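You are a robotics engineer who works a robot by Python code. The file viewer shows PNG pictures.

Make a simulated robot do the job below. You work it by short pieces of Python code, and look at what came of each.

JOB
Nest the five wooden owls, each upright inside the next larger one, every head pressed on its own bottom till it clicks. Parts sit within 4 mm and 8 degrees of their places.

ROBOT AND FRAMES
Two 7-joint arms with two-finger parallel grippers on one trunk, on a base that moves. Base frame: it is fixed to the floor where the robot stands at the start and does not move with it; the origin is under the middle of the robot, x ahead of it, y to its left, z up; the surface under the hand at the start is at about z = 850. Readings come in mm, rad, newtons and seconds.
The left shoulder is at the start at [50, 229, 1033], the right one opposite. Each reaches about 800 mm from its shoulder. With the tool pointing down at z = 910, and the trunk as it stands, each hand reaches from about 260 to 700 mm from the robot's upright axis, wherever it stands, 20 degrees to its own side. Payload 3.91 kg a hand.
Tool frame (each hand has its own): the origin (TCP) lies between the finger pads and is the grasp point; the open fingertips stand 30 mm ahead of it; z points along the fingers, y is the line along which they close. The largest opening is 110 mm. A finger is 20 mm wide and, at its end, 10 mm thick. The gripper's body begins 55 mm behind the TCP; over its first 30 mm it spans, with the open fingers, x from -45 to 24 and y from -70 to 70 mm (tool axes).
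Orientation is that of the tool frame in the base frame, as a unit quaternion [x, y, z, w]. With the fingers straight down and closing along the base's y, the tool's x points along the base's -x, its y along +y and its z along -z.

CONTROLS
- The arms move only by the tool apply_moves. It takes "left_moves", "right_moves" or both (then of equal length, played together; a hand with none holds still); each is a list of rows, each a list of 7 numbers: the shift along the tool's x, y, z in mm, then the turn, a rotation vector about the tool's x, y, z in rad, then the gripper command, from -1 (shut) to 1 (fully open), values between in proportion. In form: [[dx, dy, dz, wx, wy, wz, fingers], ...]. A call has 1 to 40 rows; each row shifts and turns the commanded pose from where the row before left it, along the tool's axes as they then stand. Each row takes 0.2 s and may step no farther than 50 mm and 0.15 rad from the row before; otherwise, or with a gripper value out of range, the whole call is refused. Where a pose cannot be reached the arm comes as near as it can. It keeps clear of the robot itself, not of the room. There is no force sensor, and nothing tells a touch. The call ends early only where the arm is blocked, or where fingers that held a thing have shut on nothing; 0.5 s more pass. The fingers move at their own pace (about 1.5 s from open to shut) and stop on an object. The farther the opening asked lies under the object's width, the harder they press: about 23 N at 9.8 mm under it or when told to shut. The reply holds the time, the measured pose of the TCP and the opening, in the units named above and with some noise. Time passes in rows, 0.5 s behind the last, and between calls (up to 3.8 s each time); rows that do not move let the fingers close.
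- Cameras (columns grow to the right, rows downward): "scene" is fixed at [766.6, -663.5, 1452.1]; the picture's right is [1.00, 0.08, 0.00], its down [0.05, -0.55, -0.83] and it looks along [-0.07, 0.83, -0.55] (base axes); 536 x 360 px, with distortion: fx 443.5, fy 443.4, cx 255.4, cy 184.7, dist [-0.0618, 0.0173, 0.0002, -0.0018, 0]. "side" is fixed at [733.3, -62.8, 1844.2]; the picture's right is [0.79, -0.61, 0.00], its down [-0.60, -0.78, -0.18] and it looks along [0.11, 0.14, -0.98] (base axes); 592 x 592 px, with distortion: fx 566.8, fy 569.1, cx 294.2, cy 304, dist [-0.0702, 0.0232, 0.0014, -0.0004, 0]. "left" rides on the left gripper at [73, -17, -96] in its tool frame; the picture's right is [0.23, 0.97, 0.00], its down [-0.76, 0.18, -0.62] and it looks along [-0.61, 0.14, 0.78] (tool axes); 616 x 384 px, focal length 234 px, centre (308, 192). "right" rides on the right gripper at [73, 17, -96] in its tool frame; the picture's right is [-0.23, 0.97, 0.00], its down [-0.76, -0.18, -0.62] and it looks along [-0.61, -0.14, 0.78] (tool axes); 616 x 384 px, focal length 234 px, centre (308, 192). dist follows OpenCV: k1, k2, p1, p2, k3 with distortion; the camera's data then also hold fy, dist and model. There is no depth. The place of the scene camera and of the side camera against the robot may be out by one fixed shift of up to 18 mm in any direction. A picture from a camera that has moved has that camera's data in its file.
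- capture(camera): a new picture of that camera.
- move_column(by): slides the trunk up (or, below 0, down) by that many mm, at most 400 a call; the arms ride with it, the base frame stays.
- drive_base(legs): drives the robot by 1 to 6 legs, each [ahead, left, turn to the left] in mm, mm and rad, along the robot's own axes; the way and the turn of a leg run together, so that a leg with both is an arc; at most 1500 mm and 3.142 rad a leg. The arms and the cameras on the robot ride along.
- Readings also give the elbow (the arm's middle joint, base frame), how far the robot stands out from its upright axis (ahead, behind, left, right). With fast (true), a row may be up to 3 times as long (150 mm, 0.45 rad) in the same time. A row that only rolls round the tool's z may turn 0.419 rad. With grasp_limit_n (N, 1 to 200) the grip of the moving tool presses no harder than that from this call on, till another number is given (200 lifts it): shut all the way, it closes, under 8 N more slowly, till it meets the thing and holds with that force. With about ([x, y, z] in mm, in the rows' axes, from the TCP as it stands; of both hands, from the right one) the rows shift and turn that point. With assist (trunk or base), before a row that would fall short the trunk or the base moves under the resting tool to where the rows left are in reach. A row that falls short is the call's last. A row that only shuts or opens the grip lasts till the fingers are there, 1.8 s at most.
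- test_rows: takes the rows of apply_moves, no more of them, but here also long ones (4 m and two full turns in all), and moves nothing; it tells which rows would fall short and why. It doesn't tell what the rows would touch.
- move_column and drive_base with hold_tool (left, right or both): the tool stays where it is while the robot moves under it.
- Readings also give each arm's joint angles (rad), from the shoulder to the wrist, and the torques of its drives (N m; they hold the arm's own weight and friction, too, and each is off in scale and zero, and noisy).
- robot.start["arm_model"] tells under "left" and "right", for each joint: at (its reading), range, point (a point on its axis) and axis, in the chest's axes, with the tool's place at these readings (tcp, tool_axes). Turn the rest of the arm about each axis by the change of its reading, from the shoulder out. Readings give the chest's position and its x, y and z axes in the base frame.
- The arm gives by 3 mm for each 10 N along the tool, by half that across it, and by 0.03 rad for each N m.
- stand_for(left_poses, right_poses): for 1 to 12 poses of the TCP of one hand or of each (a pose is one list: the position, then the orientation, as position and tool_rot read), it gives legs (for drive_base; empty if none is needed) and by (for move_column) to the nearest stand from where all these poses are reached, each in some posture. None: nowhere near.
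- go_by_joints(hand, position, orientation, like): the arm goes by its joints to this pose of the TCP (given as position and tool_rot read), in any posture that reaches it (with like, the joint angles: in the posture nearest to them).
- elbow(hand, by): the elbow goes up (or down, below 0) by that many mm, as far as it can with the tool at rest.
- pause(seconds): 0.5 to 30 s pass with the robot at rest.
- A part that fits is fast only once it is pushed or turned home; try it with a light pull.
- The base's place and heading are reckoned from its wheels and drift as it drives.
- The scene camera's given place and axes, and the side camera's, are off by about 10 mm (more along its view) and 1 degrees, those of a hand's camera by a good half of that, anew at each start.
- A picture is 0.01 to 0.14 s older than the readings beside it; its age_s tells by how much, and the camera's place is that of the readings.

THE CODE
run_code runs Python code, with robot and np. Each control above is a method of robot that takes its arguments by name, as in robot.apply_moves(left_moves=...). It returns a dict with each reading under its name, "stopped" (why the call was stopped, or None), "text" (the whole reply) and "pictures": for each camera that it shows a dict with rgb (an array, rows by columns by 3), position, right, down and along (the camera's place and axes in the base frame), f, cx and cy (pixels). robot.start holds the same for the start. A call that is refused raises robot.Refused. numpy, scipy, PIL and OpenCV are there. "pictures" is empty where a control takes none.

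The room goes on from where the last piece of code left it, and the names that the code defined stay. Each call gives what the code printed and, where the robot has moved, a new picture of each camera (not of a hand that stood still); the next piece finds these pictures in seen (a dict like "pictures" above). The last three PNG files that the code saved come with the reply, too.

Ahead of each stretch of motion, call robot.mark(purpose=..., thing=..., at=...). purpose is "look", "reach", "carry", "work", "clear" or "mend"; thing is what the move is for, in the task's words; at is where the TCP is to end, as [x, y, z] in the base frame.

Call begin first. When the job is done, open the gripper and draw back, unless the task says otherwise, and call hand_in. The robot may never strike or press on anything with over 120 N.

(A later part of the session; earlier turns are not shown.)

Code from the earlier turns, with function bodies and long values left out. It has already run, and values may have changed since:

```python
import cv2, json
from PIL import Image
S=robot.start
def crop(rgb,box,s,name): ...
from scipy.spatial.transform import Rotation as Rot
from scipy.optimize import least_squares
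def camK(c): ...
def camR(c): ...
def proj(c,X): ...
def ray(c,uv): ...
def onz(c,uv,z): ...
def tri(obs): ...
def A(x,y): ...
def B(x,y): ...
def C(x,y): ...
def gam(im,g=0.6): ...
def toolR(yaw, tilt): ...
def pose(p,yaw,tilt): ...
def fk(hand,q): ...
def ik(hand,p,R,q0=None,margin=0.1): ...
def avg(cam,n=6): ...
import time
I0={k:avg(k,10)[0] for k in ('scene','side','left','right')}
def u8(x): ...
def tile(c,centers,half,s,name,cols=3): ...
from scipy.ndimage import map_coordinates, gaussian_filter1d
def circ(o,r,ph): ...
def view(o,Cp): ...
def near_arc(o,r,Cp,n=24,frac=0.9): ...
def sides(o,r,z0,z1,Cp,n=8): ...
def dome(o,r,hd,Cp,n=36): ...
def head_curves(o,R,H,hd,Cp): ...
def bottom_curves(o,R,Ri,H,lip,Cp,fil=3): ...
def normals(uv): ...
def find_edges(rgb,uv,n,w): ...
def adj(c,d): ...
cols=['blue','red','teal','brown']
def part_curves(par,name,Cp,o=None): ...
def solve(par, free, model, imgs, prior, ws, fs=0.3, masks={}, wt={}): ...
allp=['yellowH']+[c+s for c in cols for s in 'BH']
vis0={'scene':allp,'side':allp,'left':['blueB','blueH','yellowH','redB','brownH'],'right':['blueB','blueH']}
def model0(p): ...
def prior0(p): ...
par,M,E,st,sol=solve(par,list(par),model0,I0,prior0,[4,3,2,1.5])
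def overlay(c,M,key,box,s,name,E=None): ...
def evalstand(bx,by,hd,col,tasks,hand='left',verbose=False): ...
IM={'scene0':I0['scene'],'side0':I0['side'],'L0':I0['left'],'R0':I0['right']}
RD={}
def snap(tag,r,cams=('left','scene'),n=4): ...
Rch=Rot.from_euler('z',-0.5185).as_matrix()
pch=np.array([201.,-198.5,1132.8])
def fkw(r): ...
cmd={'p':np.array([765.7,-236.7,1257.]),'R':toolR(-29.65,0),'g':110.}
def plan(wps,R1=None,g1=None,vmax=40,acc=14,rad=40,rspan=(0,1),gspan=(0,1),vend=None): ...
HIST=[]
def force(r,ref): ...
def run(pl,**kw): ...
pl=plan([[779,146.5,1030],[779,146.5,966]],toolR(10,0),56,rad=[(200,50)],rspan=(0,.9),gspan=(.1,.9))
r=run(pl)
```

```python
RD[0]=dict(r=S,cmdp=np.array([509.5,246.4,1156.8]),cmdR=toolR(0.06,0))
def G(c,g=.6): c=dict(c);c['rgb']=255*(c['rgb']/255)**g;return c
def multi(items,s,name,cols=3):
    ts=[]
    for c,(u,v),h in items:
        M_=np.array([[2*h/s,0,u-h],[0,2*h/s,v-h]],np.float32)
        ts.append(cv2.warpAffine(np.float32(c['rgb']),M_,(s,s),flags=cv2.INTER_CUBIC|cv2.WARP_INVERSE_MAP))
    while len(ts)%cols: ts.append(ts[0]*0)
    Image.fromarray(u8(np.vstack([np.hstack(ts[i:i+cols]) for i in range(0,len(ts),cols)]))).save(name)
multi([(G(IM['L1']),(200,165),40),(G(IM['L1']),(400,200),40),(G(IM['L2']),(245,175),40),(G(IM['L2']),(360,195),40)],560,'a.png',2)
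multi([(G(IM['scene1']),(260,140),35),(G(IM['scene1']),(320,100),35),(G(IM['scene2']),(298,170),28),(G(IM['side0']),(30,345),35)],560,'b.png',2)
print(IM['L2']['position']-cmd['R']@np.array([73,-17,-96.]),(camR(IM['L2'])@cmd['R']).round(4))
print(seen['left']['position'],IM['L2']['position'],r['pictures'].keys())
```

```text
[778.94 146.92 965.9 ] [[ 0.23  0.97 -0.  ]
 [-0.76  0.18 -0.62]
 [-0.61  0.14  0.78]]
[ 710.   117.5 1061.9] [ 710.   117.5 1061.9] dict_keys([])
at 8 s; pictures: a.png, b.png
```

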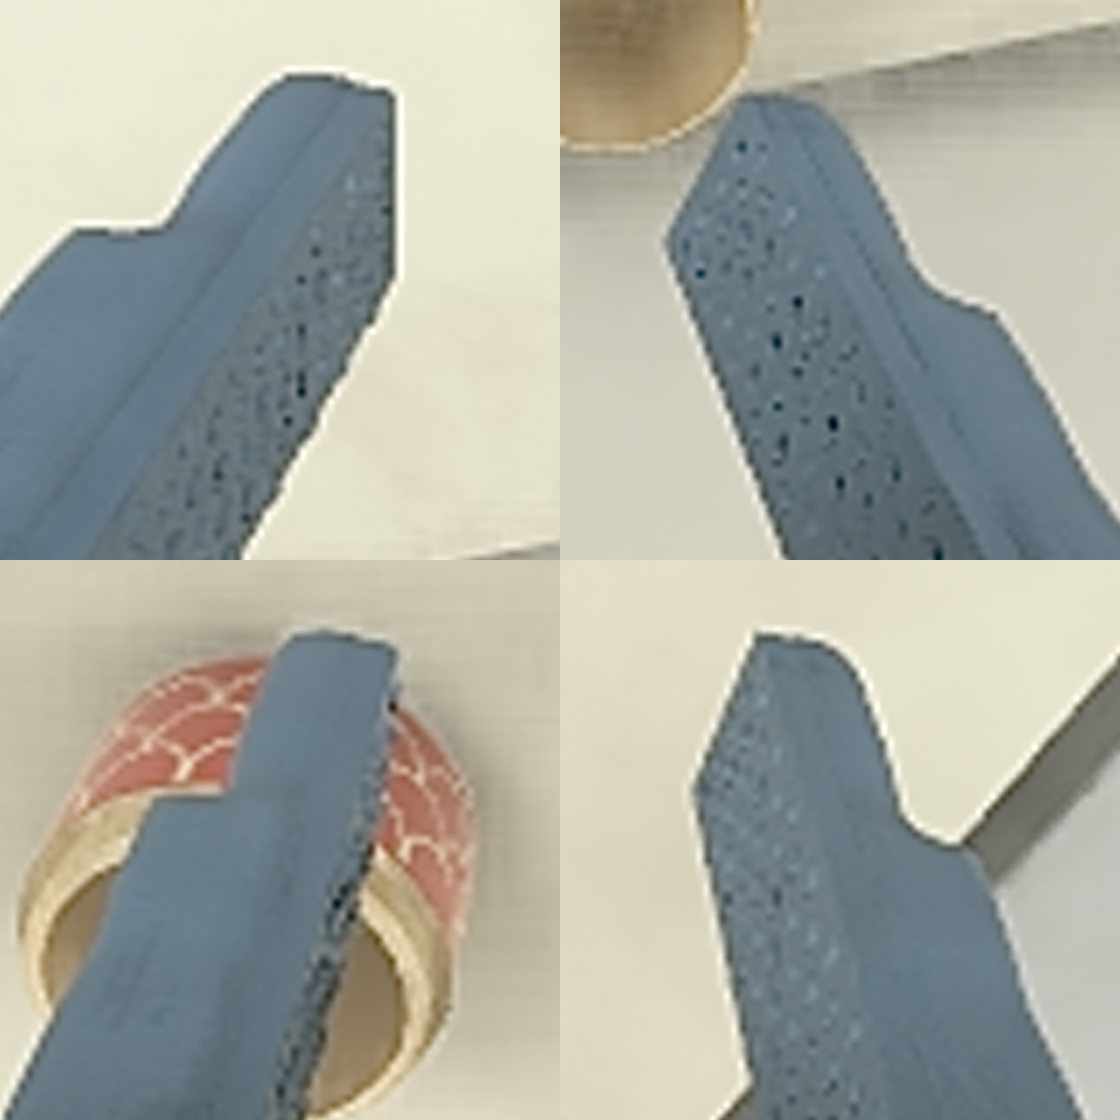

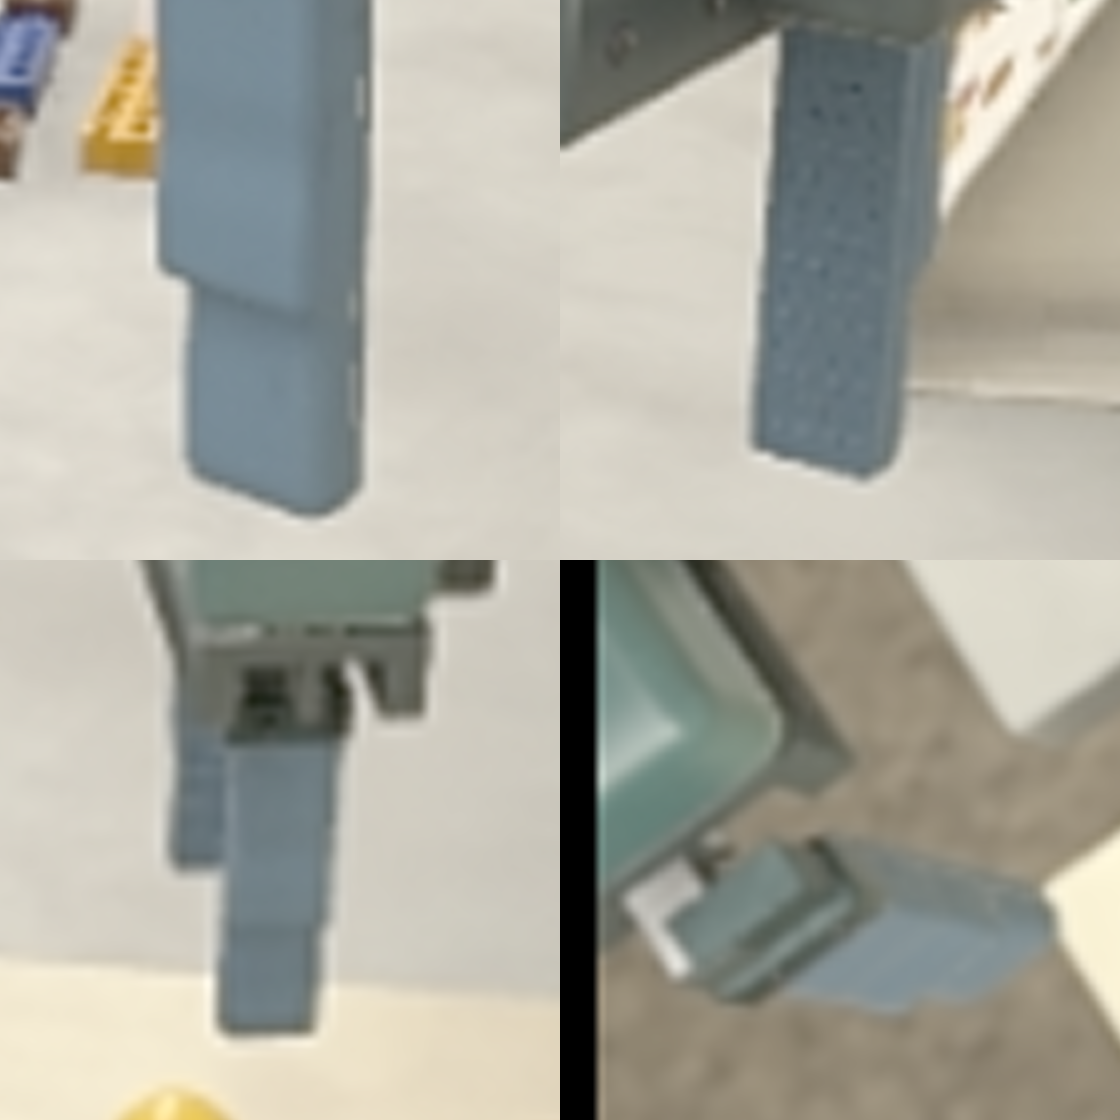

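```python
CT=np.array([73,-17,-96.]);RT=np.mean([camR(IM['L%d'%i])@RD[i]['cmdR'] for i in (0,1,2)],0)
a_=np.array([-73,17,0.])/np.hypot(73,17);rt_=np.cross(a_,[0,0,1.]);al_=a_*0.6225+np.array([0,0,np.sqrt(1-.6225**2)]);RTn=np.array([rt_,np.cross(al_,rt_),al_])
print((RT-RTn)*1000)
def toolcam(p):
    c=adj(dict(position=CT,right=RTn[0],down=RTn[1],along=RTn[2],f=234.1*(1+p['fL'][0]/1000),cx=308.+p['fL'][1],cy=192.+p['fL'][2]),p['mount']);return c
def toolpose(p,t):
    d=RD[t];r=d['r']
    if 'p0' not in d:
        Rm=Rot.from_quat(r['left_tool_rot']).as_matrix();Rc=camR(IM['L%s'%t]).T@RTn
        d['R0']=Rot.from_matrix([Rm,Rc]).mean().as_matrix()
        ps=[np.array(r['left_position']),IM['L%s'%t]['position']-Rc@CT]+([fkw(r)[0]] if t!=0 else [d['cmdp']])
        d['p0']=np.mean(ps,0)
    e=p.get('t%s'%t,np.zeros(6));pp=d['p0']+e[:3];R=Rot.from_rotvec(e[3:]/1000).as_matrix()@d['R0']
    if t==0:
        Rz=Rot.from_euler('z',p['drift'][2]/1000).as_matrix();pp=Rz@pp+np.r_[p['drift'][:2],0];R=Rz@R
    return pp,R
def getcam(p,key):
    if key.startswith('scene'): return adj(I0['scene'],p['c_scene'])
    if key.startswith('side'): return adj(I0['side'],p['c_side'])
    pp,R=toolpose(p,int(key[1:]));c=toolcam(p)
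    for a in('right','down','along'): c[a]=R@c[a]
    c['position']=pp+R@c['position'];return c
FP=[(1,1,-1,216.6,138.6),(1,-1,-1,216.7,164.3),(1,1,1,386.0,173.6),(1,-1,1,374.9,194.7),(2,1,-1,262.1,147.9),(2,1,1,347.9,165.4),(2,-1,1,339.0,188.1)]
par.update(mount=np.zeros(6),fL=np.zeros(3),fing=np.array([10,0,30.]),drift=np.zeros(3),t0=np.zeros(6),t1=np.zeros(6),t2=np.zeros(6))
def fres(p):
    c=toolcam(p);hw,dy,zt=p['fing']
    return np.concatenate([proj(c,[sx*hw,sy*(RD[t]['r']['left_width']/2+dy),zt])[0]-[u,v] for t,sx,sy,u,v in FP])
def f(x):
    p=dict(par);p['mount']=x[:6];p['fing']=x[6:]
    return np.r_[fres(p)/.4,x[:6]/[6,6,6,8,8,8],(x[6:]-[10,0,30])/[.5,.3,.5]]
s=least_squares(f,np.r_[np.zeros(6),10,0,30]);print(s.x,s.fun)
par['mount']=s.x[:6]
def modelV(p,vis):
    M={}
    for k,names in vis.items():
        c=getcam(p,k)
        for nm in names:
            for cn,X in part_curves(p,nm,c['position']).items(): M[k,nm,cn]=proj(c,X)
    return M
M=modelV(par,{'L1':allp,'L2':['yellowH','tealH','brownH','tealB','redB','redH','brownB']})
overlay(IM['L1'],M,'L1',(300,0,616,220),4,'a.png');overlay(IM['L2'],M,'L2',(0,0,420,300),3,'b.png')
pp,R=toolpose(par,1);print(proj(getcam(par,'scene'),pp+np.array([[10,55,30],[-10,55,30],[-10,-55,30]])@R.T))
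```

```text
[[ 0.6  -0.14  0.61]
 [-0.11  0.91  0.4 ]
 [ 0.37 -0.18  0.32]]
[ 9.87  0.59 -4.74 -1.52  1.62 -4.08  9.44  0.53 30.03] [-0.15 -0.37 -0.01  0.58  1.19 -0.07  0.55  0.23  0.86  0.09 -1.19  0.25 -1.25 -0.75  1.65  0.1  -0.79 -0.19  0.2  -0.51 -1.13  1.76  0.07]
[[299.97 118.62]
 [315.33 122.88]
 [261.91 163.14]]
at 8 s; pictures: a.png, b.png
```

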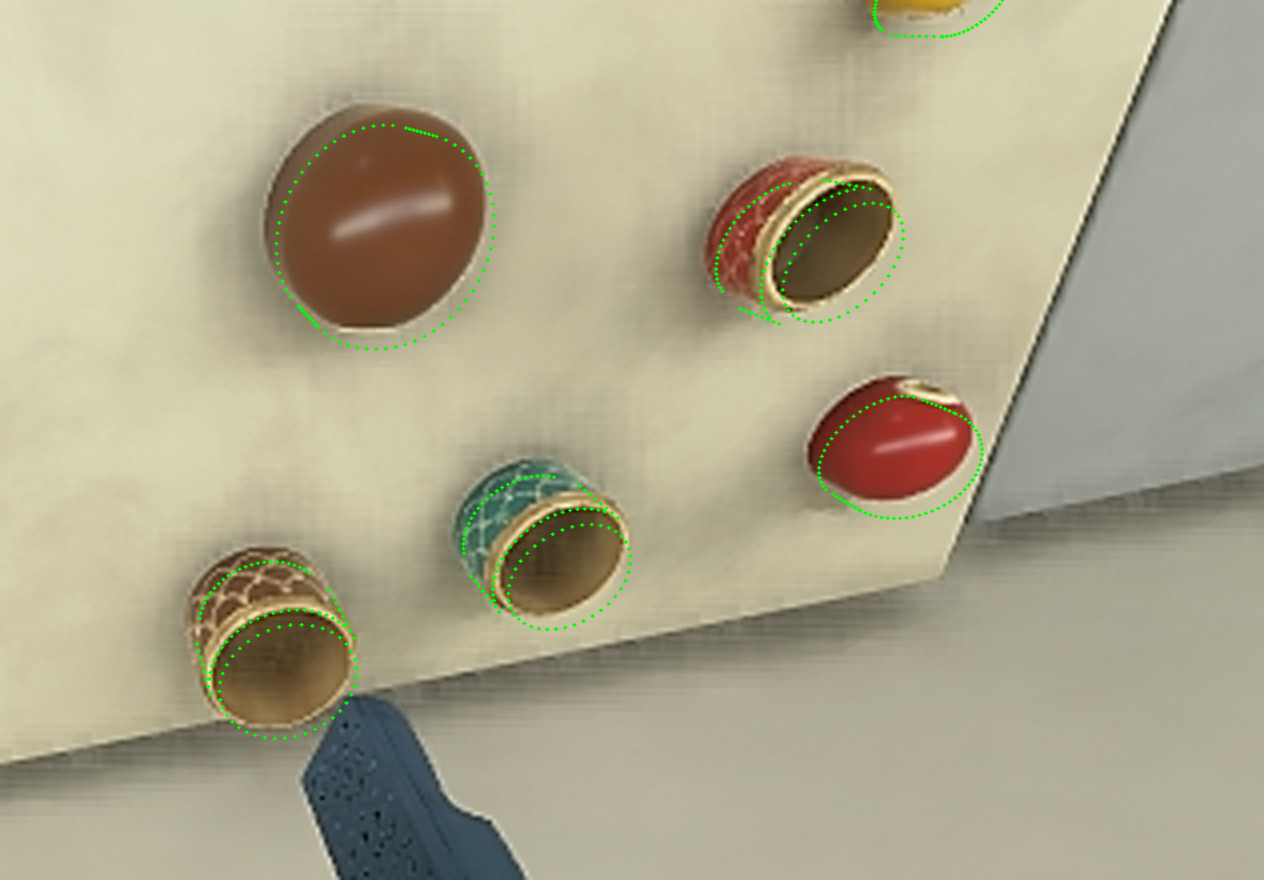

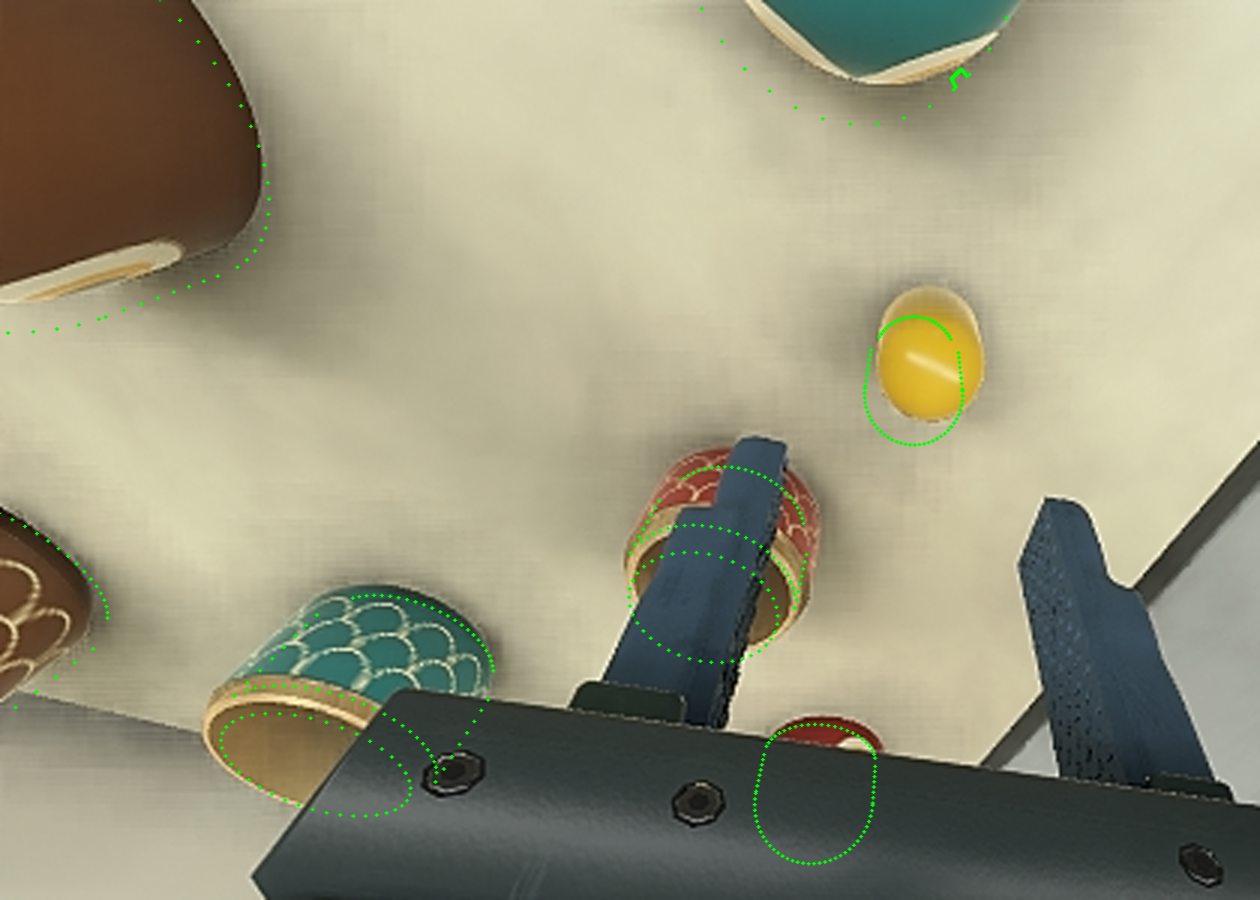

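```python
def kp(p,nm,top=True):
    R,Ri,Hb,Hh,hd=p[nm[:-1]];return np.r_[p[nm],p['zt'][0]+((Hb if nm[-1]=='B' else Hh-hd) if top else 0)]
obs=[]
for k,key in (('scene','scene0'),('side','side0'),('left','L0')):
    for nm in vis0[k]: obs.append((key,nm,True,proj(adj(I0[k],par['c_'+k]),kp(par,nm))[0],.3))
for key,nm,top,d in [('L1','brownH',1,(-2.5,-5.2)),('L1','redB',1,(-2.7,-5.2)),('L1','redH',1,(-2.7,-4.8)),('L1','tealB',1,(-2,-4)),('L1','brownB',1,(-1,-3.5)),('L2','yellowH',1,(5.7,-8)),('L2','yellowH',0,(5,-10)),('L2','tealB',1,(-3,-3.5))]:
    obs.append((key,nm,top,proj(getcam(par,key),kp(par,nm,top))[0]+d,.7))
SP=[(1,1,1,308.8,120.6),(1,-1,1,323.1,125),(1,-1,-1,270.3,166.3),(2,1,1,287.0,172.7)]
def sres(p):
    c=getcam(p,'scene');hw,dy,zt=p['fing'];o=[]
    for t,sx,sy,u,v in SP:
        pp,R=toolpose(p,t);o.append(proj(c,pp+R@[sx*hw,sy*(RD[t]['r']['left_width']/2+dy),zt])[0]-[u,v])
    return np.concatenate(o)
def priorG(p):
    r=[p['c_scene']/[18,18,18,15,15,15],p['c_side']/[18,18,18,15,15,15],p['mount']/[7,7,7,9,9,9],(p['fing']-[10,0,30])/[.5,.3,.4],p['drift']/[6,6,8],p['fL']/[3,.7,.7],fres(p)/.5,sres(p)/.5]
    r+=[v/[.5,.5,.5,1.5,1.5,1.5] for k,v in p.items() if k[0]=='t' and k[1:].isdigit()]
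    return np.concatenate(r)
free=allp+['zt','c_scene','c_side','mount','fing','drift','t0','t1','t2']
def unpack(x,par,free):
    p=dict(par);i=0
    for k in free: n=len(par[k]);p[k]=x[i:i+n];i+=n
    return p
def f(x):
    p=unpack(x,par,free);cs={k:getcam(p,k) for k in set(o[0] for o in obs)}
    return np.r_[np.concatenate([(proj(cs[k],kp(p,nm,top))[0]-uv)/sg for k,nm,top,uv,sg in obs]),priorG(p)]
s=least_squares(f,np.concatenate([par[k] for k in free]));par1=unpack(s.x,par,free);print(s.cost)
for k in free: print(k,par1[k])
def handmask(p,w,pad=3):
    m=np.zeros((384,616),np.uint8);c=toolcam(p)
    cv2.fillPoly(m,[np.array([[133,229],[466,275],[503,337],[535,384],[15,384],[88,305],[83,291]])],1)
    for sy in(1,-1):
        for (x,y0,y1,z0,z1) in[(10,0,10,-60,30),(10.5,0,16,-60,9),(13,-1,18,-60,-42)]:
            X=[[a*x,sy*(w/2+b),z] for a in(1,-1) for b in(y0,y1) for z in(z0,z1)]
            cv2.fillConvexPoly(m,cv2.convexHull(proj(c,X).round().astype(np.int32)),1)
    return cv2.dilate(m,np.ones((2*pad+1,2*pad+1),np.uint8))
MK={'L%d'%t:handmask(par1,RD[t]['r']['left_width']) for t in(0,1,2)}
vis={'scene0':allp,'side0':allp,'L0':['blueB','blueH','yellowH','redB','brownH','tealH'],'L1':['brownH','redB','redH','tealB','brownB'],'L2':['yellowH','tealH','brownH','tealB','redB']}
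def prior1(p): return np.r_[priorG(p),[(p[c][4]-p[c][0])/1.5 for c in cols+['yellow']],p['yellow'][1:3]]
def model1(p): return {k:v for k,v in modelV(p,vis).items() if not(k[0][:4]=='side' and k[2] in('s0','s1','base','paint')) and k[2]!='base' and not(k[1]=='yellowH' and k[2]=='foot')}
t0=time.time()
par2,M,E,st,sol=solve(par1,free+cols+['yellow','lip','fL'],model1,IM,prior1,[3,2,1.5],masks=MK)
print(time.time()-t0)
for k in free+cols+['yellow','lip','fL']: print(k,par2[k])
print(fres(par2),sres(par2))
overlay(IM['L1'],M,'L1',(300,0,616,220),4,'a.png',E);overlay(IM['L2'],M,'L2',(0,0,420,300),3,'b.png',E)
```

```text
15.246851502842356
yellowH [768.76 147.77]
blueB [654.33 -62.09]
blueH [572.36 145.21]
redB [855.29 111.06]
redH [979.16 184.83]
tealB [974.77  -0.92]
tealH [680.19  97.36]
brownB [ 991.25 -152.29]
brownH [795.11 -77.47]
zt [846.9]
c_scene [-4.06  8.94 -6.51  2.71 -3.93 -0.99]
c_side [-7.56  6.09  7.45 -1.01  1.83 -0.96]
mount [  9.33  -1.49  -4.75 -12.64   4.66  -9.99]
fing [ 9.43  0.53 30.02]
drift [ 0.18  1.51 -4.04]
t0 [ 0.    0.01 -0.08  0.05 -0.01 -0.19]
t1 [-0.01  0.07  0.04  1.1   0.04 -0.2 ]
t2 [ 0.02 -0.09  0.04 -0.27 -0.48  0.51]
50.48447942733765
yellowH [768.51 148.05]
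blueB [654.03 -61.78]
blueH [572.25 145.8 ]
redB [854.99 111.65]
redH [979.33 185.94]
tealB [974.49  -0.74]
tealH [679.91  98.27]
brownB [ 990.72 -152.19]
brownH [794.71 -77.02]
zt [846.89]
c_scene [-4.16  8.35 -8.08  5.01 -1.64 -2.64]
c_side [-11.89  -4.62   6.38  10.47  -2.21  -0.95]
mount [  9.14  -1.35  -5.5  -11.82  11.47  -7.92]
fing [ 9.43  0.64 30.02]
drift [ 2.11  2.11 -3.85]
t0 [ 0.01  0.01  0.1  -1.15  0.26 -0.17]
t1 [ 0.16 -0.12 -0.35  1.57 -0.89 -0.55]
t2 [-0.16  0.1   0.26  0.23  0.1   0.27]
blue [21.37 16.6  38.61 37.53 21.09]
red [28.32 23.62 49.55 50.65 28.05]
teal [35.19 30.53 61.84 65.75 35.38]
brown [42.02 37.49 73.93 80.71 41.66]
yellow [14.32  0.   -0.   44.16 14.26]
lip [7.88]
fL [ 0.69 -0.05 -0.77]
[-0.02  0.01 -0.17  0.46  0.2  -0.31  0.01 -0.22  0.46  0.11 -0.37 -0.02 -0.43 -0.44] [-0.13  0.01  0.22 -0.34  0.16 -0.27  0.07  0.06]
at 8 s; pictures: a.png, b.png
```

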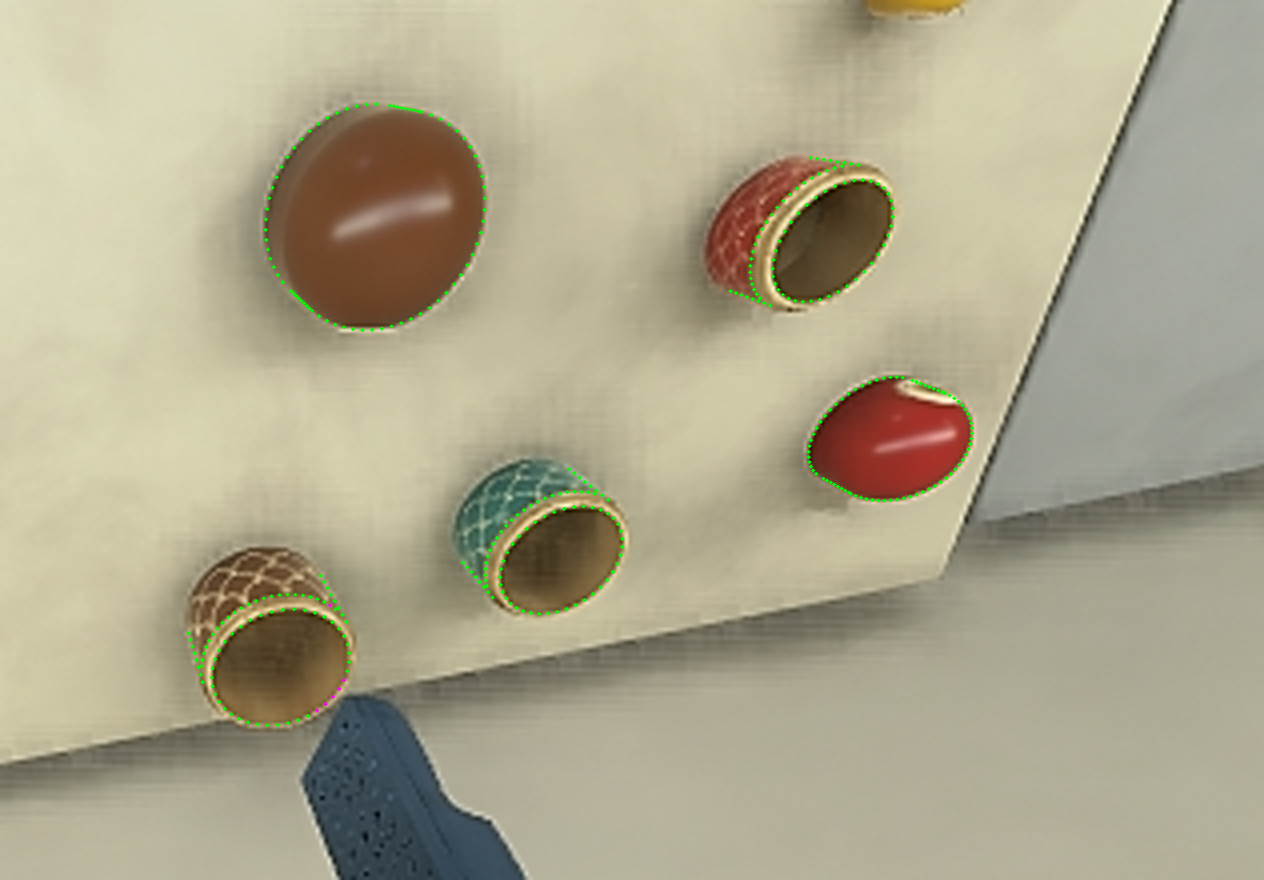

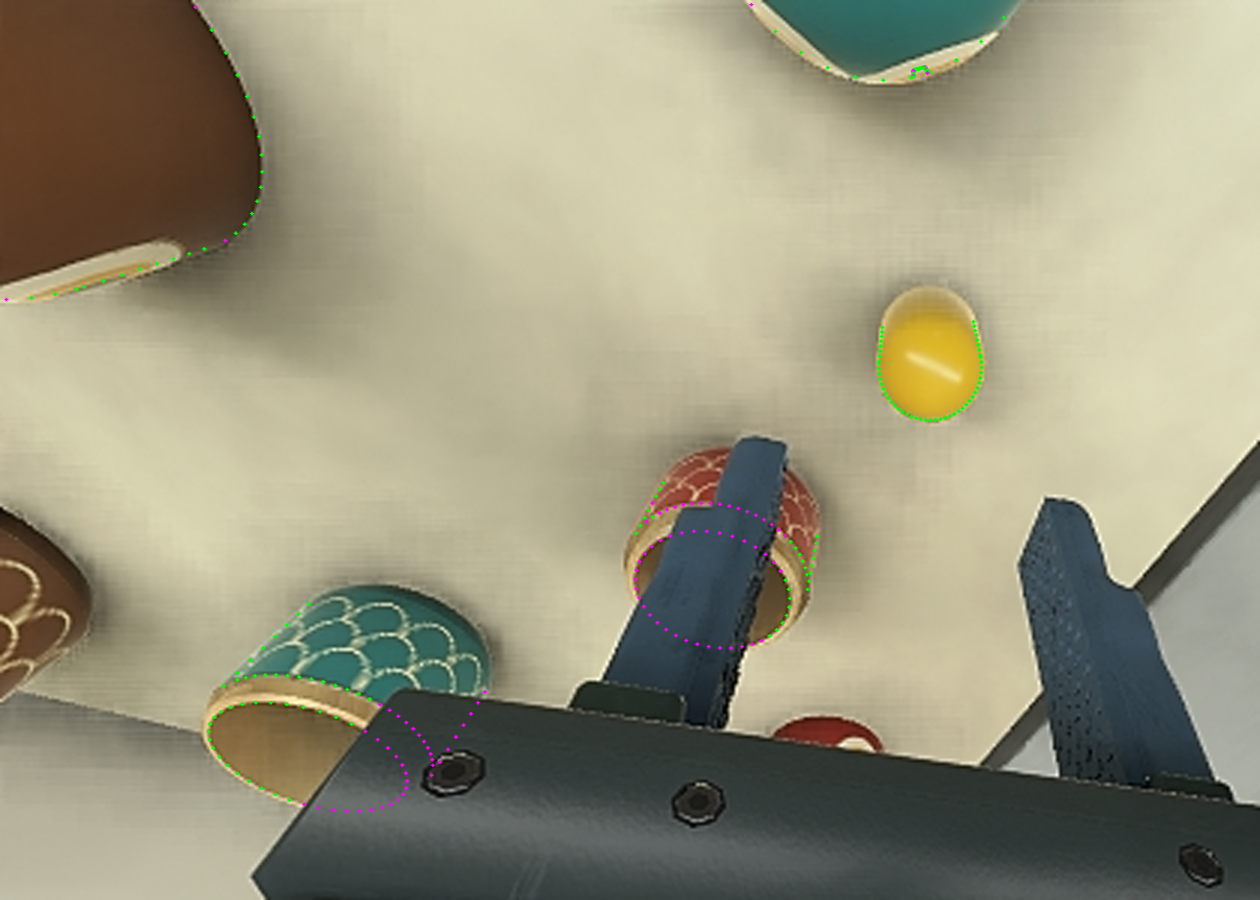

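```python
par=par2;ZT=par['zt'][0]
def grip_row(pl,g):
    pl['rows'].append([0,0,0,0,0,0,float(np.clip(g/55-1,-1,1))]);pl['end']['g']=g;return pl
tgt=np.r_[par['yellowH'],ZT+27.3+30]
robot.mark(purpose='reach',thing='smallest (yellow) owl',at=tgt.tolist())
pl=plan([tgt+[0,0,28],tgt],None,46,rad=20,vmax=25,acc=10)
pl['rows'].append([0,0,0,0,0,0,46/55-1])
r=run(grip_row(pl,0));snap(3,r)
```

```text
rows 7 stopped None cmd [768.51 148.05 904.19] | read-cmd [ 0.79 -1.05 -1.69] fk-cmd [ 0.64 -1.   -0.38] cam-cmd [nan nan nan] rot mrad [3.99 0.35 1.72] w 27.0
   q [2.121, 1.738, -2.152, 1.63, -1.662, 1.543, -2.529] tau [4.39, -6.06, 8.04, 0.29, 0.07, -0.1, -0.08] chest [202.3, -200.0, 1132.5]
at 10 s; pictures: scene, left, side
```

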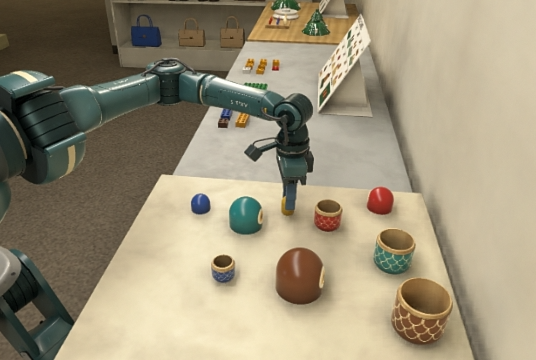

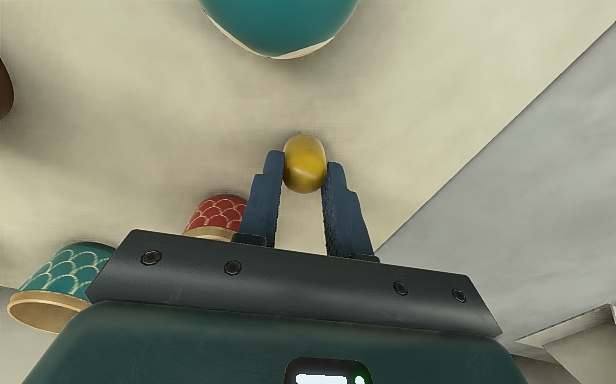

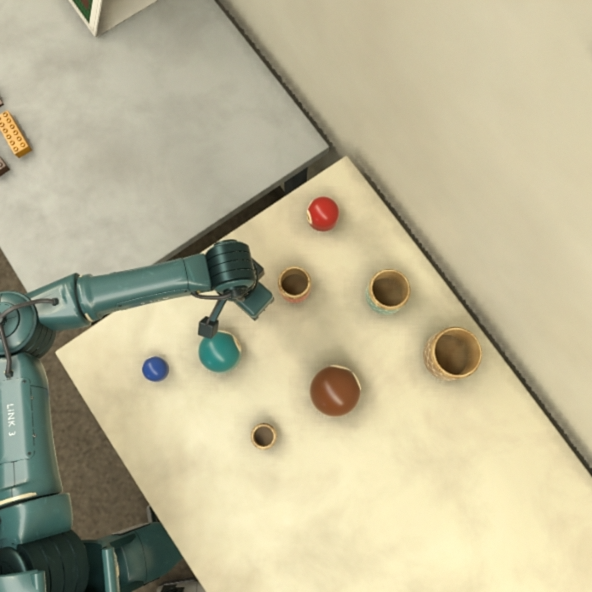

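```python
def posed_curves(p,nm,x,Cp):
    o=np.array(x[:3]);R=Rot.from_rotvec([x[3]/1000,x[4]/1000,0]).as_matrix()
    return {k:X@R.T+o for k,X in part_curves(p,nm,R.T@(Cp-o),np.zeros(3)).items()}
def hullmask(shape,uvs,pad=2):
    m=np.zeros(shape,np.uint8);cv2.fillConvexPoly(m,cv2.convexHull(np.clip(np.vstack(uvs),-3000,3000).round().astype(np.int32)),1)
    return cv2.dilate(m,np.ones((2*pad+1,2*pad+1),np.uint8))
def fingermask(p,t,key,pad=2):
    pp,R=toolpose(p,t);c=getcam(p,key);w=RD[t]['r']['left_width'];sh=IM[key]['rgb'].shape[:2];m=np.zeros(sh,np.uint8)
    sy=np.sign((R.T@(c['position']-pp))[1])
    for (x0,x1,y0,y1,z0,z1) in[(-10,10,w/2,w/2+10,-60,30),(-10.5,10.5,w/2,w/2+16,-60,9),(-45,24,-70,70,-100,-52)]:
        m|=hullmask(sh,[proj(c,pp+np.array([[a,sy*b,z] for a in(x0,x1) for b in(y0,y1) for z in(z0,z1)])@R.T)],pad)
    return m
def local(t,static,mov,skip=(),ws=(5,3,2,1.5),scene=True,front=None,show=None):
    # static: parts seen by the hand camera that have not moved; mov: {part:(x0[5],sigma[5])}; front: parts that hide the others, nearest first
    p=dict(par);tk='t%d'%t;p[tk]=np.zeros(6);Lk,Sk='L%d'%t,'scene%d'%t
    for nm,(x0,sg) in mov.items(): p['m_'+nm]=np.array(x0,float)
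    fr=[tk]+['m_'+nm for nm in mov];front=list(mov) if front is None else front
    def model(p):
        M={}
        for key in[Lk]+([Sk] if scene else []):
            c=getcam(p,key)
            for nm in (static if key==Lk else []):
                for cn,X in part_curves(p,nm,c['position']).items(): M[key,nm,cn]=proj(c,X)
            for nm in mov:
                for cn,X in posed_curves(p,nm,p['m_'+nm],c['position']).items(): M[key,nm,cn]=proj(c,X)
        return M
    for w in ws:
        M=model(p);E={};base={Lk:handmask(p,RD[t]['r']['left_width'])}
        if scene: base[Sk]=fingermask(p,t,Sk)
        hm={(key,nm):hullmask(base[key].shape,[v for k,v in M.items() if k[:2]==(key,nm)]) for key in base for nm in front}
        for k,uv in M.items():
            n=normals(uv);e,ok=find_edges(IM[k[0]]['rgb'],uv,n,w if k[0]==Lk else min(w,2));m=base[k[0]].copy()
            for nm in front:
                if nm==k[1]: break
                m|=hm[k[0],nm]
            ok&=map_coordinates(m,[uv[:,1],uv[:,0]],order=0,mode='nearest')==0
            if k[2]=='base' or k[1:] in skip or (k[0][0],)+k[1:] in skip or k[1:]==('yellowH','foot'): ok[:]=False
            E[k]=(e,n,ok,np.sqrt(np.clip(np.linalg.norm(np.gradient(uv,axis=0),axis=1)/3,0,1)))
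        def res(x):
            q=unpack(x,p,fr);M=model(q)
            r=np.concatenate([(((M[k]-e)*n).sum(1))[ok] for k,(e,n,ok,_) in E.items()]);W=np.concatenate([v[3][v[2]] for v in E.values()])
            return np.concatenate([np.sign(r)*np.sqrt(np.log1p((r/.4)**2))*W,q[tk]/[.6,.6,.6,1.5,1.5,1.5]]+[(q['m_'+nm]-x0)/sg for nm,(x0,sg) in mov.items()])
        s=least_squares(res,np.concatenate([p[k] for k in fr]),max_nfev=15);p=unpack(s.x,p,fr)
    M=model(p);pp,R=toolpose(p,t);sd=np.sqrt(np.diag(np.linalg.inv(s.jac.T@s.jac)))
    print('tool',pp,'-cmd',pp-RD[t]['cmdp'],'rot-cmd',Rot.from_matrix(R@RD[t]['cmdR'].T).as_rotvec()*1000,'corr',p[tk])
    for i,nm in enumerate(mov): print(nm,p['m_'+nm],'sd',sd[6+5*i:11+5*i],'in tool',R.T@(p['m_'+nm][:3]-pp),'rel',p['m_'+nm][:3]-pp)
    print({k[0][0]+':'+k[1]+'.'+k[2]:(int(ok.sum()),round(float(np.median(np.abs(((M[k]-e)*n).sum(1))[ok])),2)) for k,(e,n,ok,_) in E.items() if ok.sum()>2})
    overlay(IM[Lk],M,Lk,show or (150,40,470,280),4,'a.png',E)
    if scene:
        u,v=proj(getcam(p,Sk),pp+R@[0,0,30])[0].astype(int);overlay(IM[Sk],M,Sk,(max(u-60,0),max(v-60,0),min(u+60,536),min(v+70,360)),7,'b.png',E)
    return p
p3=local(3,['tealH','tealB','redB'],{'yellowH':(np.r_[par['yellowH'],ZT,0,0],[3,3,.5,20,20])},show=(0,0,400,340))
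```

```text
tool [769.57 146.74 902.89] -cmd [ 1.05 -1.31 -1.31] rot-cmd [4.22 1.3  1.09] corr [ 0.04 -0.34 -0.54  0.59  0.17 -0.23]
yellowH [768.56 147.66 846.78  24.21   4.27] sd [ 0.45  0.3   0.39 11.73 15.71] in tool [ 0.8   0.83 56.11] rel [ -1.     0.92 -56.11]
{'L:tealH.dome': (10, 0.25), 'L:tealB.rim': (24, 0.08), 'L:tealB.paint': (13, 0.37), 'L:tealB.s0': (7, 0.65), 'L:redB.paint': (11, 0.21), 'L:redB.s0': (7, 0.47), 'L:yellowH.dome': (16, 0.12), 'L:yellowH.s1': (3, 0.22), 's:yellowH.dome': (4, 0.09), 's:yellowH.s1': (8, 0.07)}
at 10 s; pictures: a.png, b.png
```

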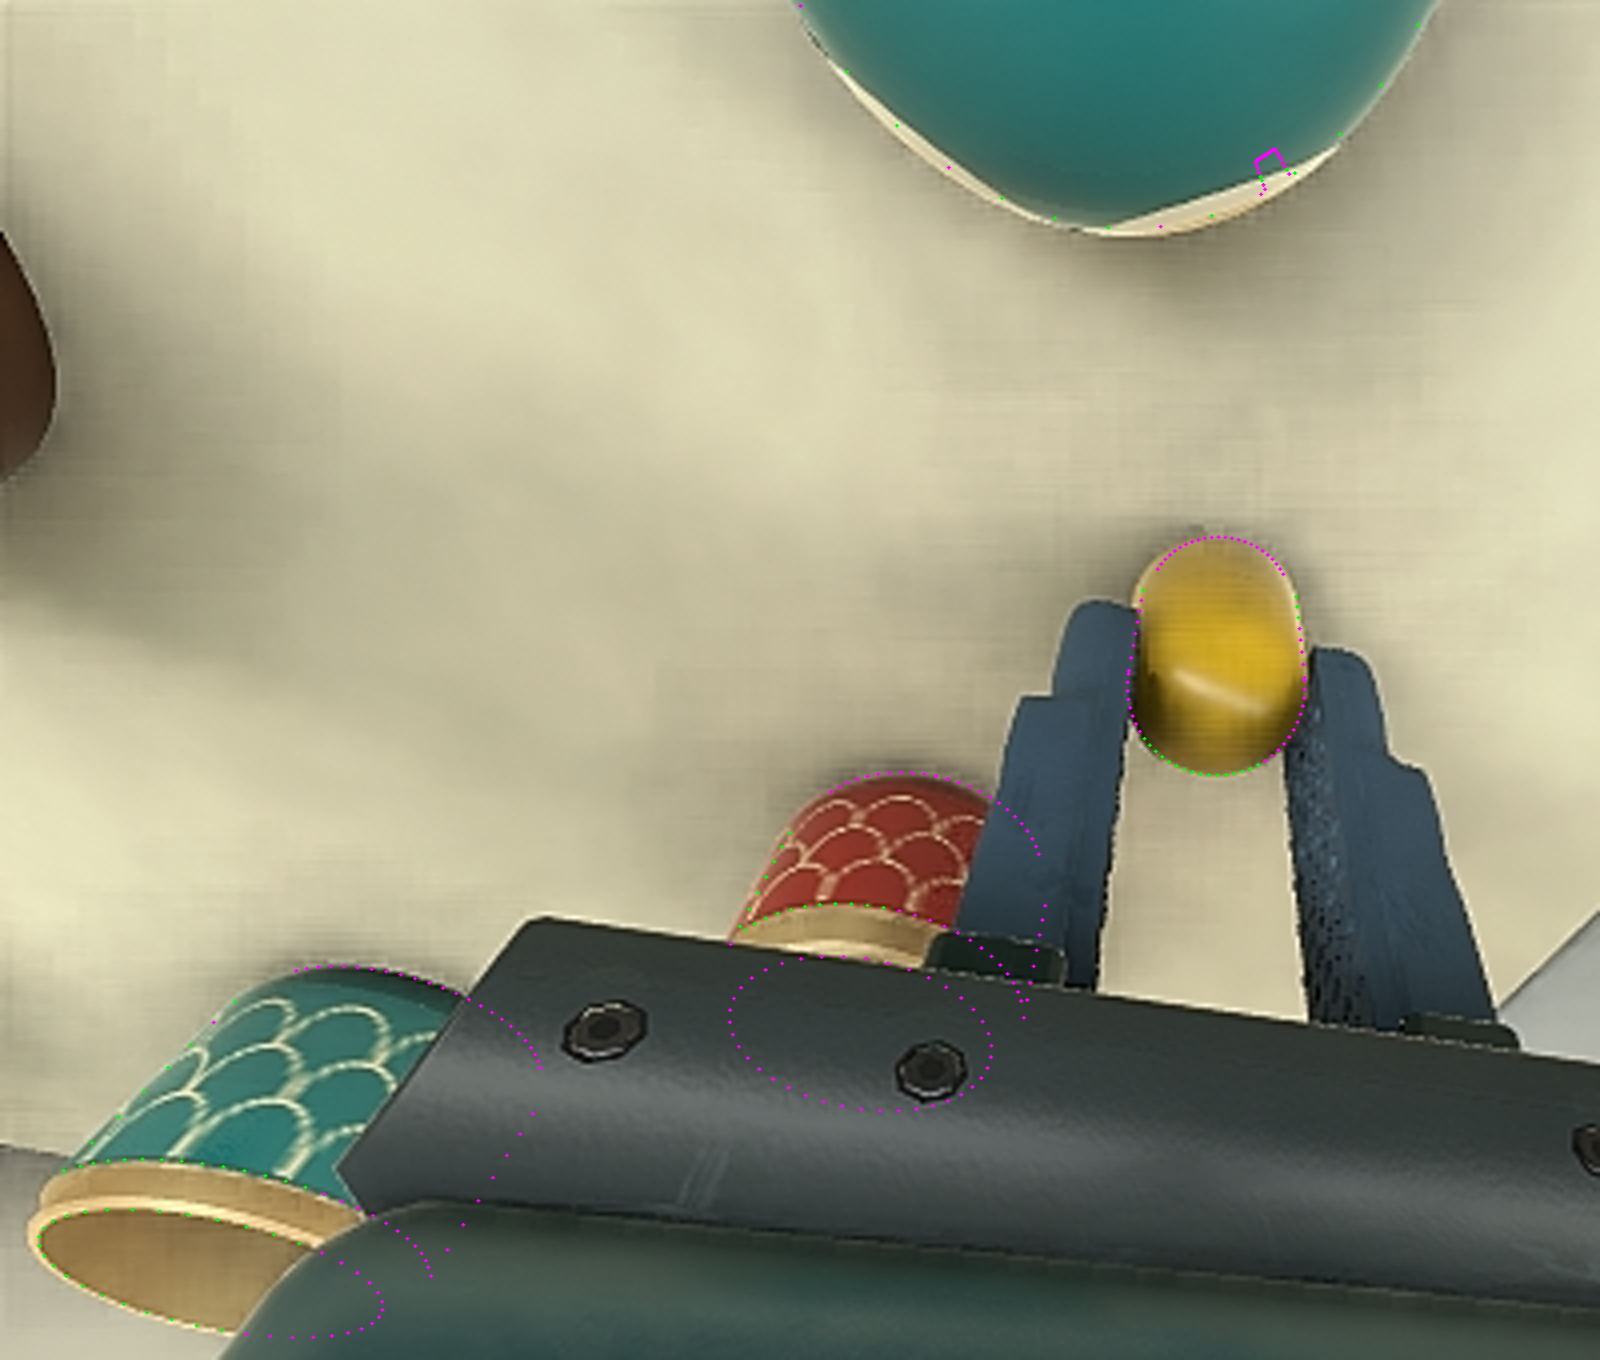

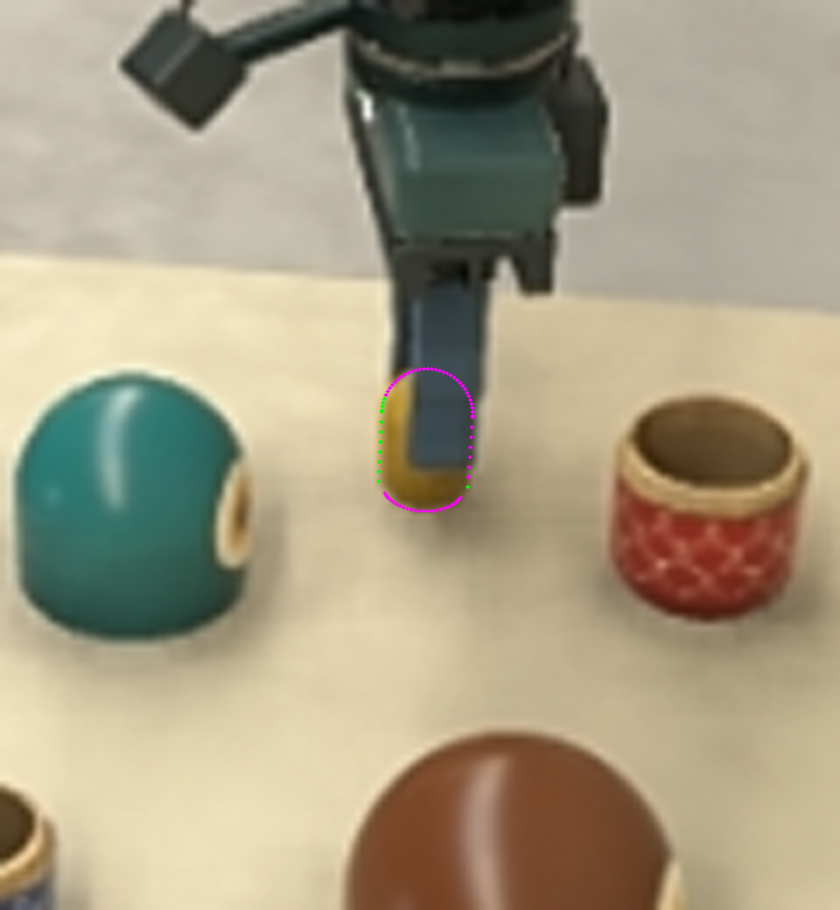

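```python
tgt=np.r_[par['blueB']+[0.5,0],ZT+38.5+12+56.1]
robot.mark(purpose='carry',thing='smallest (yellow) owl into the blue bottom',at=[tgt[0],tgt[1],ZT+39+30])
pl=plan([np.r_[cmd['p'][:2],990],np.r_[tgt[:2],990],tgt],None,None,rad=[(40,45),(90,30)],vend=10)
print(robot.test_rows(left_moves=pl['rows'])['text'])
r=run(pl);snap(4,r)
p4=local(4,['brownH'],{'yellowH':(np.r_[cmd['p']+[0,0,-57],0,0],[3,3,3,20,20]),'blueB':(np.r_[par['blueB'],ZT,0,0],[.4,.4,.3,.1,.1])},show=(200,80,420,260))
```

```text
every row is in reach
rows 12 stopped stopped in row 10 (left hand): the held thing left the tool; the commanded pose is now the measured one cmd [654.53 -61.78 953.49] | read-cmd [ 9.17 21.48 28.51] fk-cmd [ 9.04 21.34 28.16] cam-cmd [nan nan nan] rot mrad [ 6.15 -1.47  1.72] w 0.1
   q [2.126, 1.534, -1.993, 2.215, -1.478, 1.67, -1.766] tau [5.98, -3.98, 6.8, -1.59, 0.2, -0.22, -0.12] chest [202.2, -200.3, 1132.8]
tool [663.95 -40.87 981.19] -cmd [ 9.42 20.91 27.69] rot-cmd [ 4.96 -1.2   1.08] corr [ 0.27 -0.29 -0.74  0.01  0.46 -0.51]
yellowH [653.26 -61.75 899.84  -5.45   5.9 ] sd [ 0.57  0.37  1.46 17.1  18.54] in tool [ 14.34 -19.07  81.23] rel [-10.69 -20.88 -81.35]
blueB [653.84 -61.72 846.89   0.    -0.  ] sd [0.16 0.19 0.23 0.1  0.1 ] in tool [ 13.87 -19.39 134.18] rel [ -10.11  -20.85 -134.3 ]
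{'L:brownH.dome': (12, 0.08), 'L:brownH.foot': (22, 0.16), 'L:brownH.s0': (8, 0.07), 'L:yellowH.s0': (6, 1.09), 'L:yellowH.s1': (6, 0.68), 'L:blueB.rim': (19, 0.07), 'L:blueB.paint': (24, 0.25), 'L:blueB.s0': (8, 0.29), 'L:blueB.s1': (8, 0.8), 's:yellowH.dome': (13, 0.28), 's:yellowH.s0': (6, 0.3), 's:blueB.rim': (24, 0.07), 's:blueB.paint': (24, 0.19), 's:blueB.s0': (8, 0.27), 's:blueB.s1': (8, 0.24)}
at 12 s; pictures: scene, left, side, a.png, b.png
```

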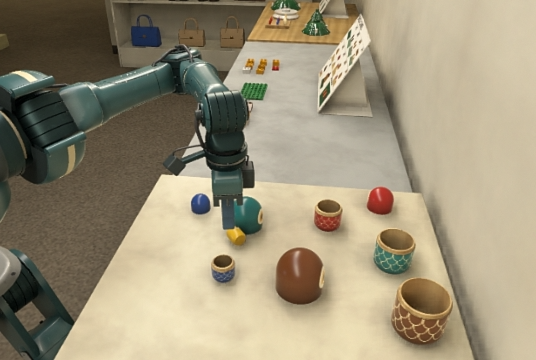

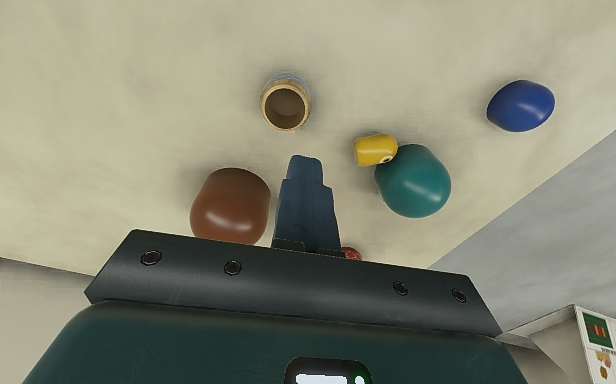

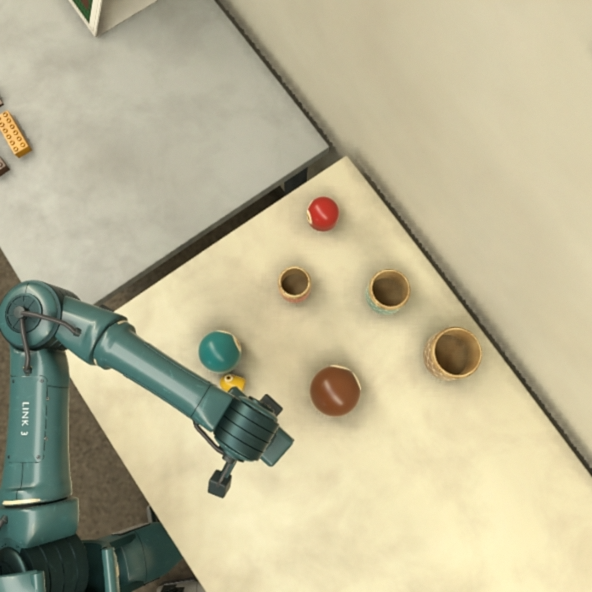

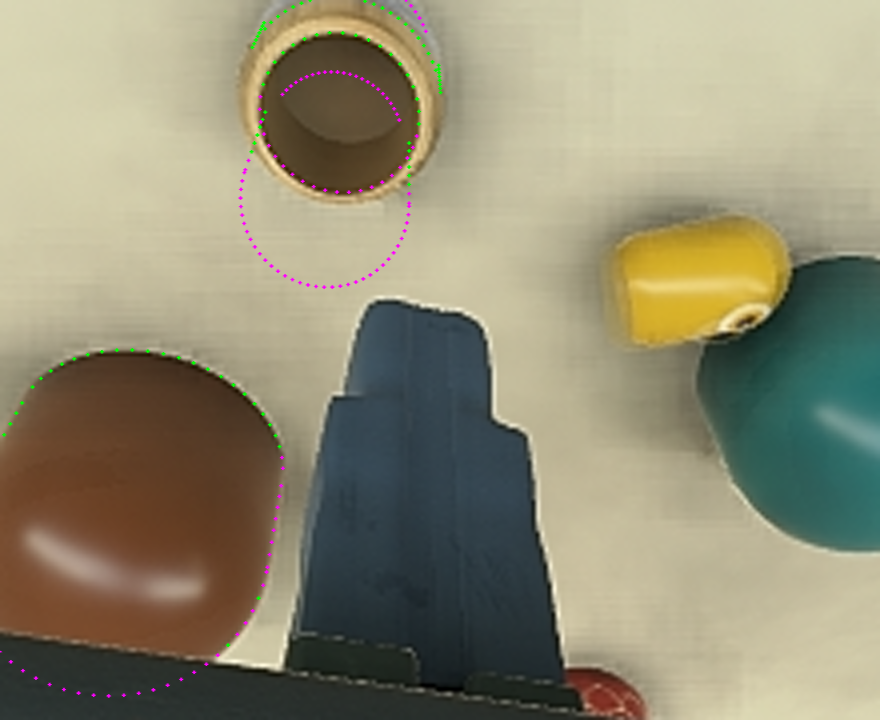

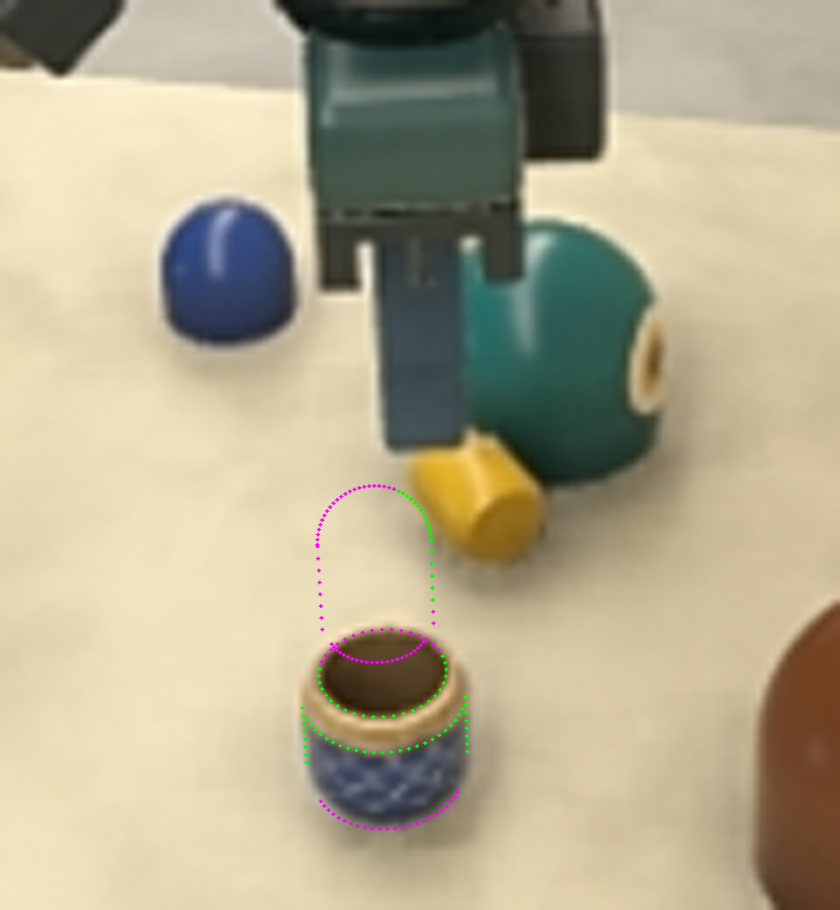

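```python
pp,R=toolpose(p4,4);cmd.update(p=pp.copy(),R=R.copy(),g=0.)
RD[4]['cmdp']=pp.copy();RD[4]['cmdR']=R.copy()
IM['side4']=avg('side',4)[0];chk=avg('left',4)[0]
print('change since',np.abs(cv2.GaussianBlur(chk['rgb']-IM['L4']['rgb'],(0,0),1)).max())
p4=local(4,['brownH','blueH','blueB'],{'tealH':(np.r_[par['tealH'],ZT,0,0],[3,3,.3,.1,.1])},show=(170,50,580,260))
par['t4']=p4['t4'];par['t3']=p3['t3']
multi([(IM['L4'],(378,150),32),(IM['scene4'],(237,234),18),(IM['side4'],(232,380),22),(IM['L4'],(286,102),36),(IM['L3'],(305,165),42),(IM['L2'],(310,118),30)],450,'c.png',3)
```

```text
change since 33.190025
tool [664.03 -41.   981.23] -cmd [ 0.08 -0.13  0.04] rot-cmd [0.97 0.84 0.48] corr [ 0.35 -0.41 -0.71  0.99  1.31 -0.03]
tealH [679.83  98.03 847.13  -0.     0.  ] sd [0.13 0.24 0.22 0.1  0.1 ] in tool [-39.73 133.33 134.93] rel [  15.8   139.02 -134.1 ]
{'L:brownH.dome': (11, 0.13), 'L:brownH.foot': (22, 0.19), 'L:brownH.s0': (8, 0.06), 'L:blueH.dome': (36, 0.12), 'L:blueH.foot': (24, 0.13), 'L:blueH.s0': (8, 0.67), 'L:blueH.s1': (8, 0.33), 'L:blueB.rim': (40, 0.27), 'L:blueB.paint': (24, 0.34), 'L:blueB.s0': (8, 0.27), 'L:blueB.s1': (8, 0.69), 'L:tealH.dome': (36, 0.12), 'L:tealH.foot': (22, 0.27), 'L:tealH.s0': (8, 0.28), 'L:tealH.s1': (8, 0.16), 's:tealH.dome': (5, 0.42), 's:tealH.foot': (17, 0.41), 's:tealH.s0': (8, 0.34)}
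at 12 s; pictures: a.png, b.png, c.png
```

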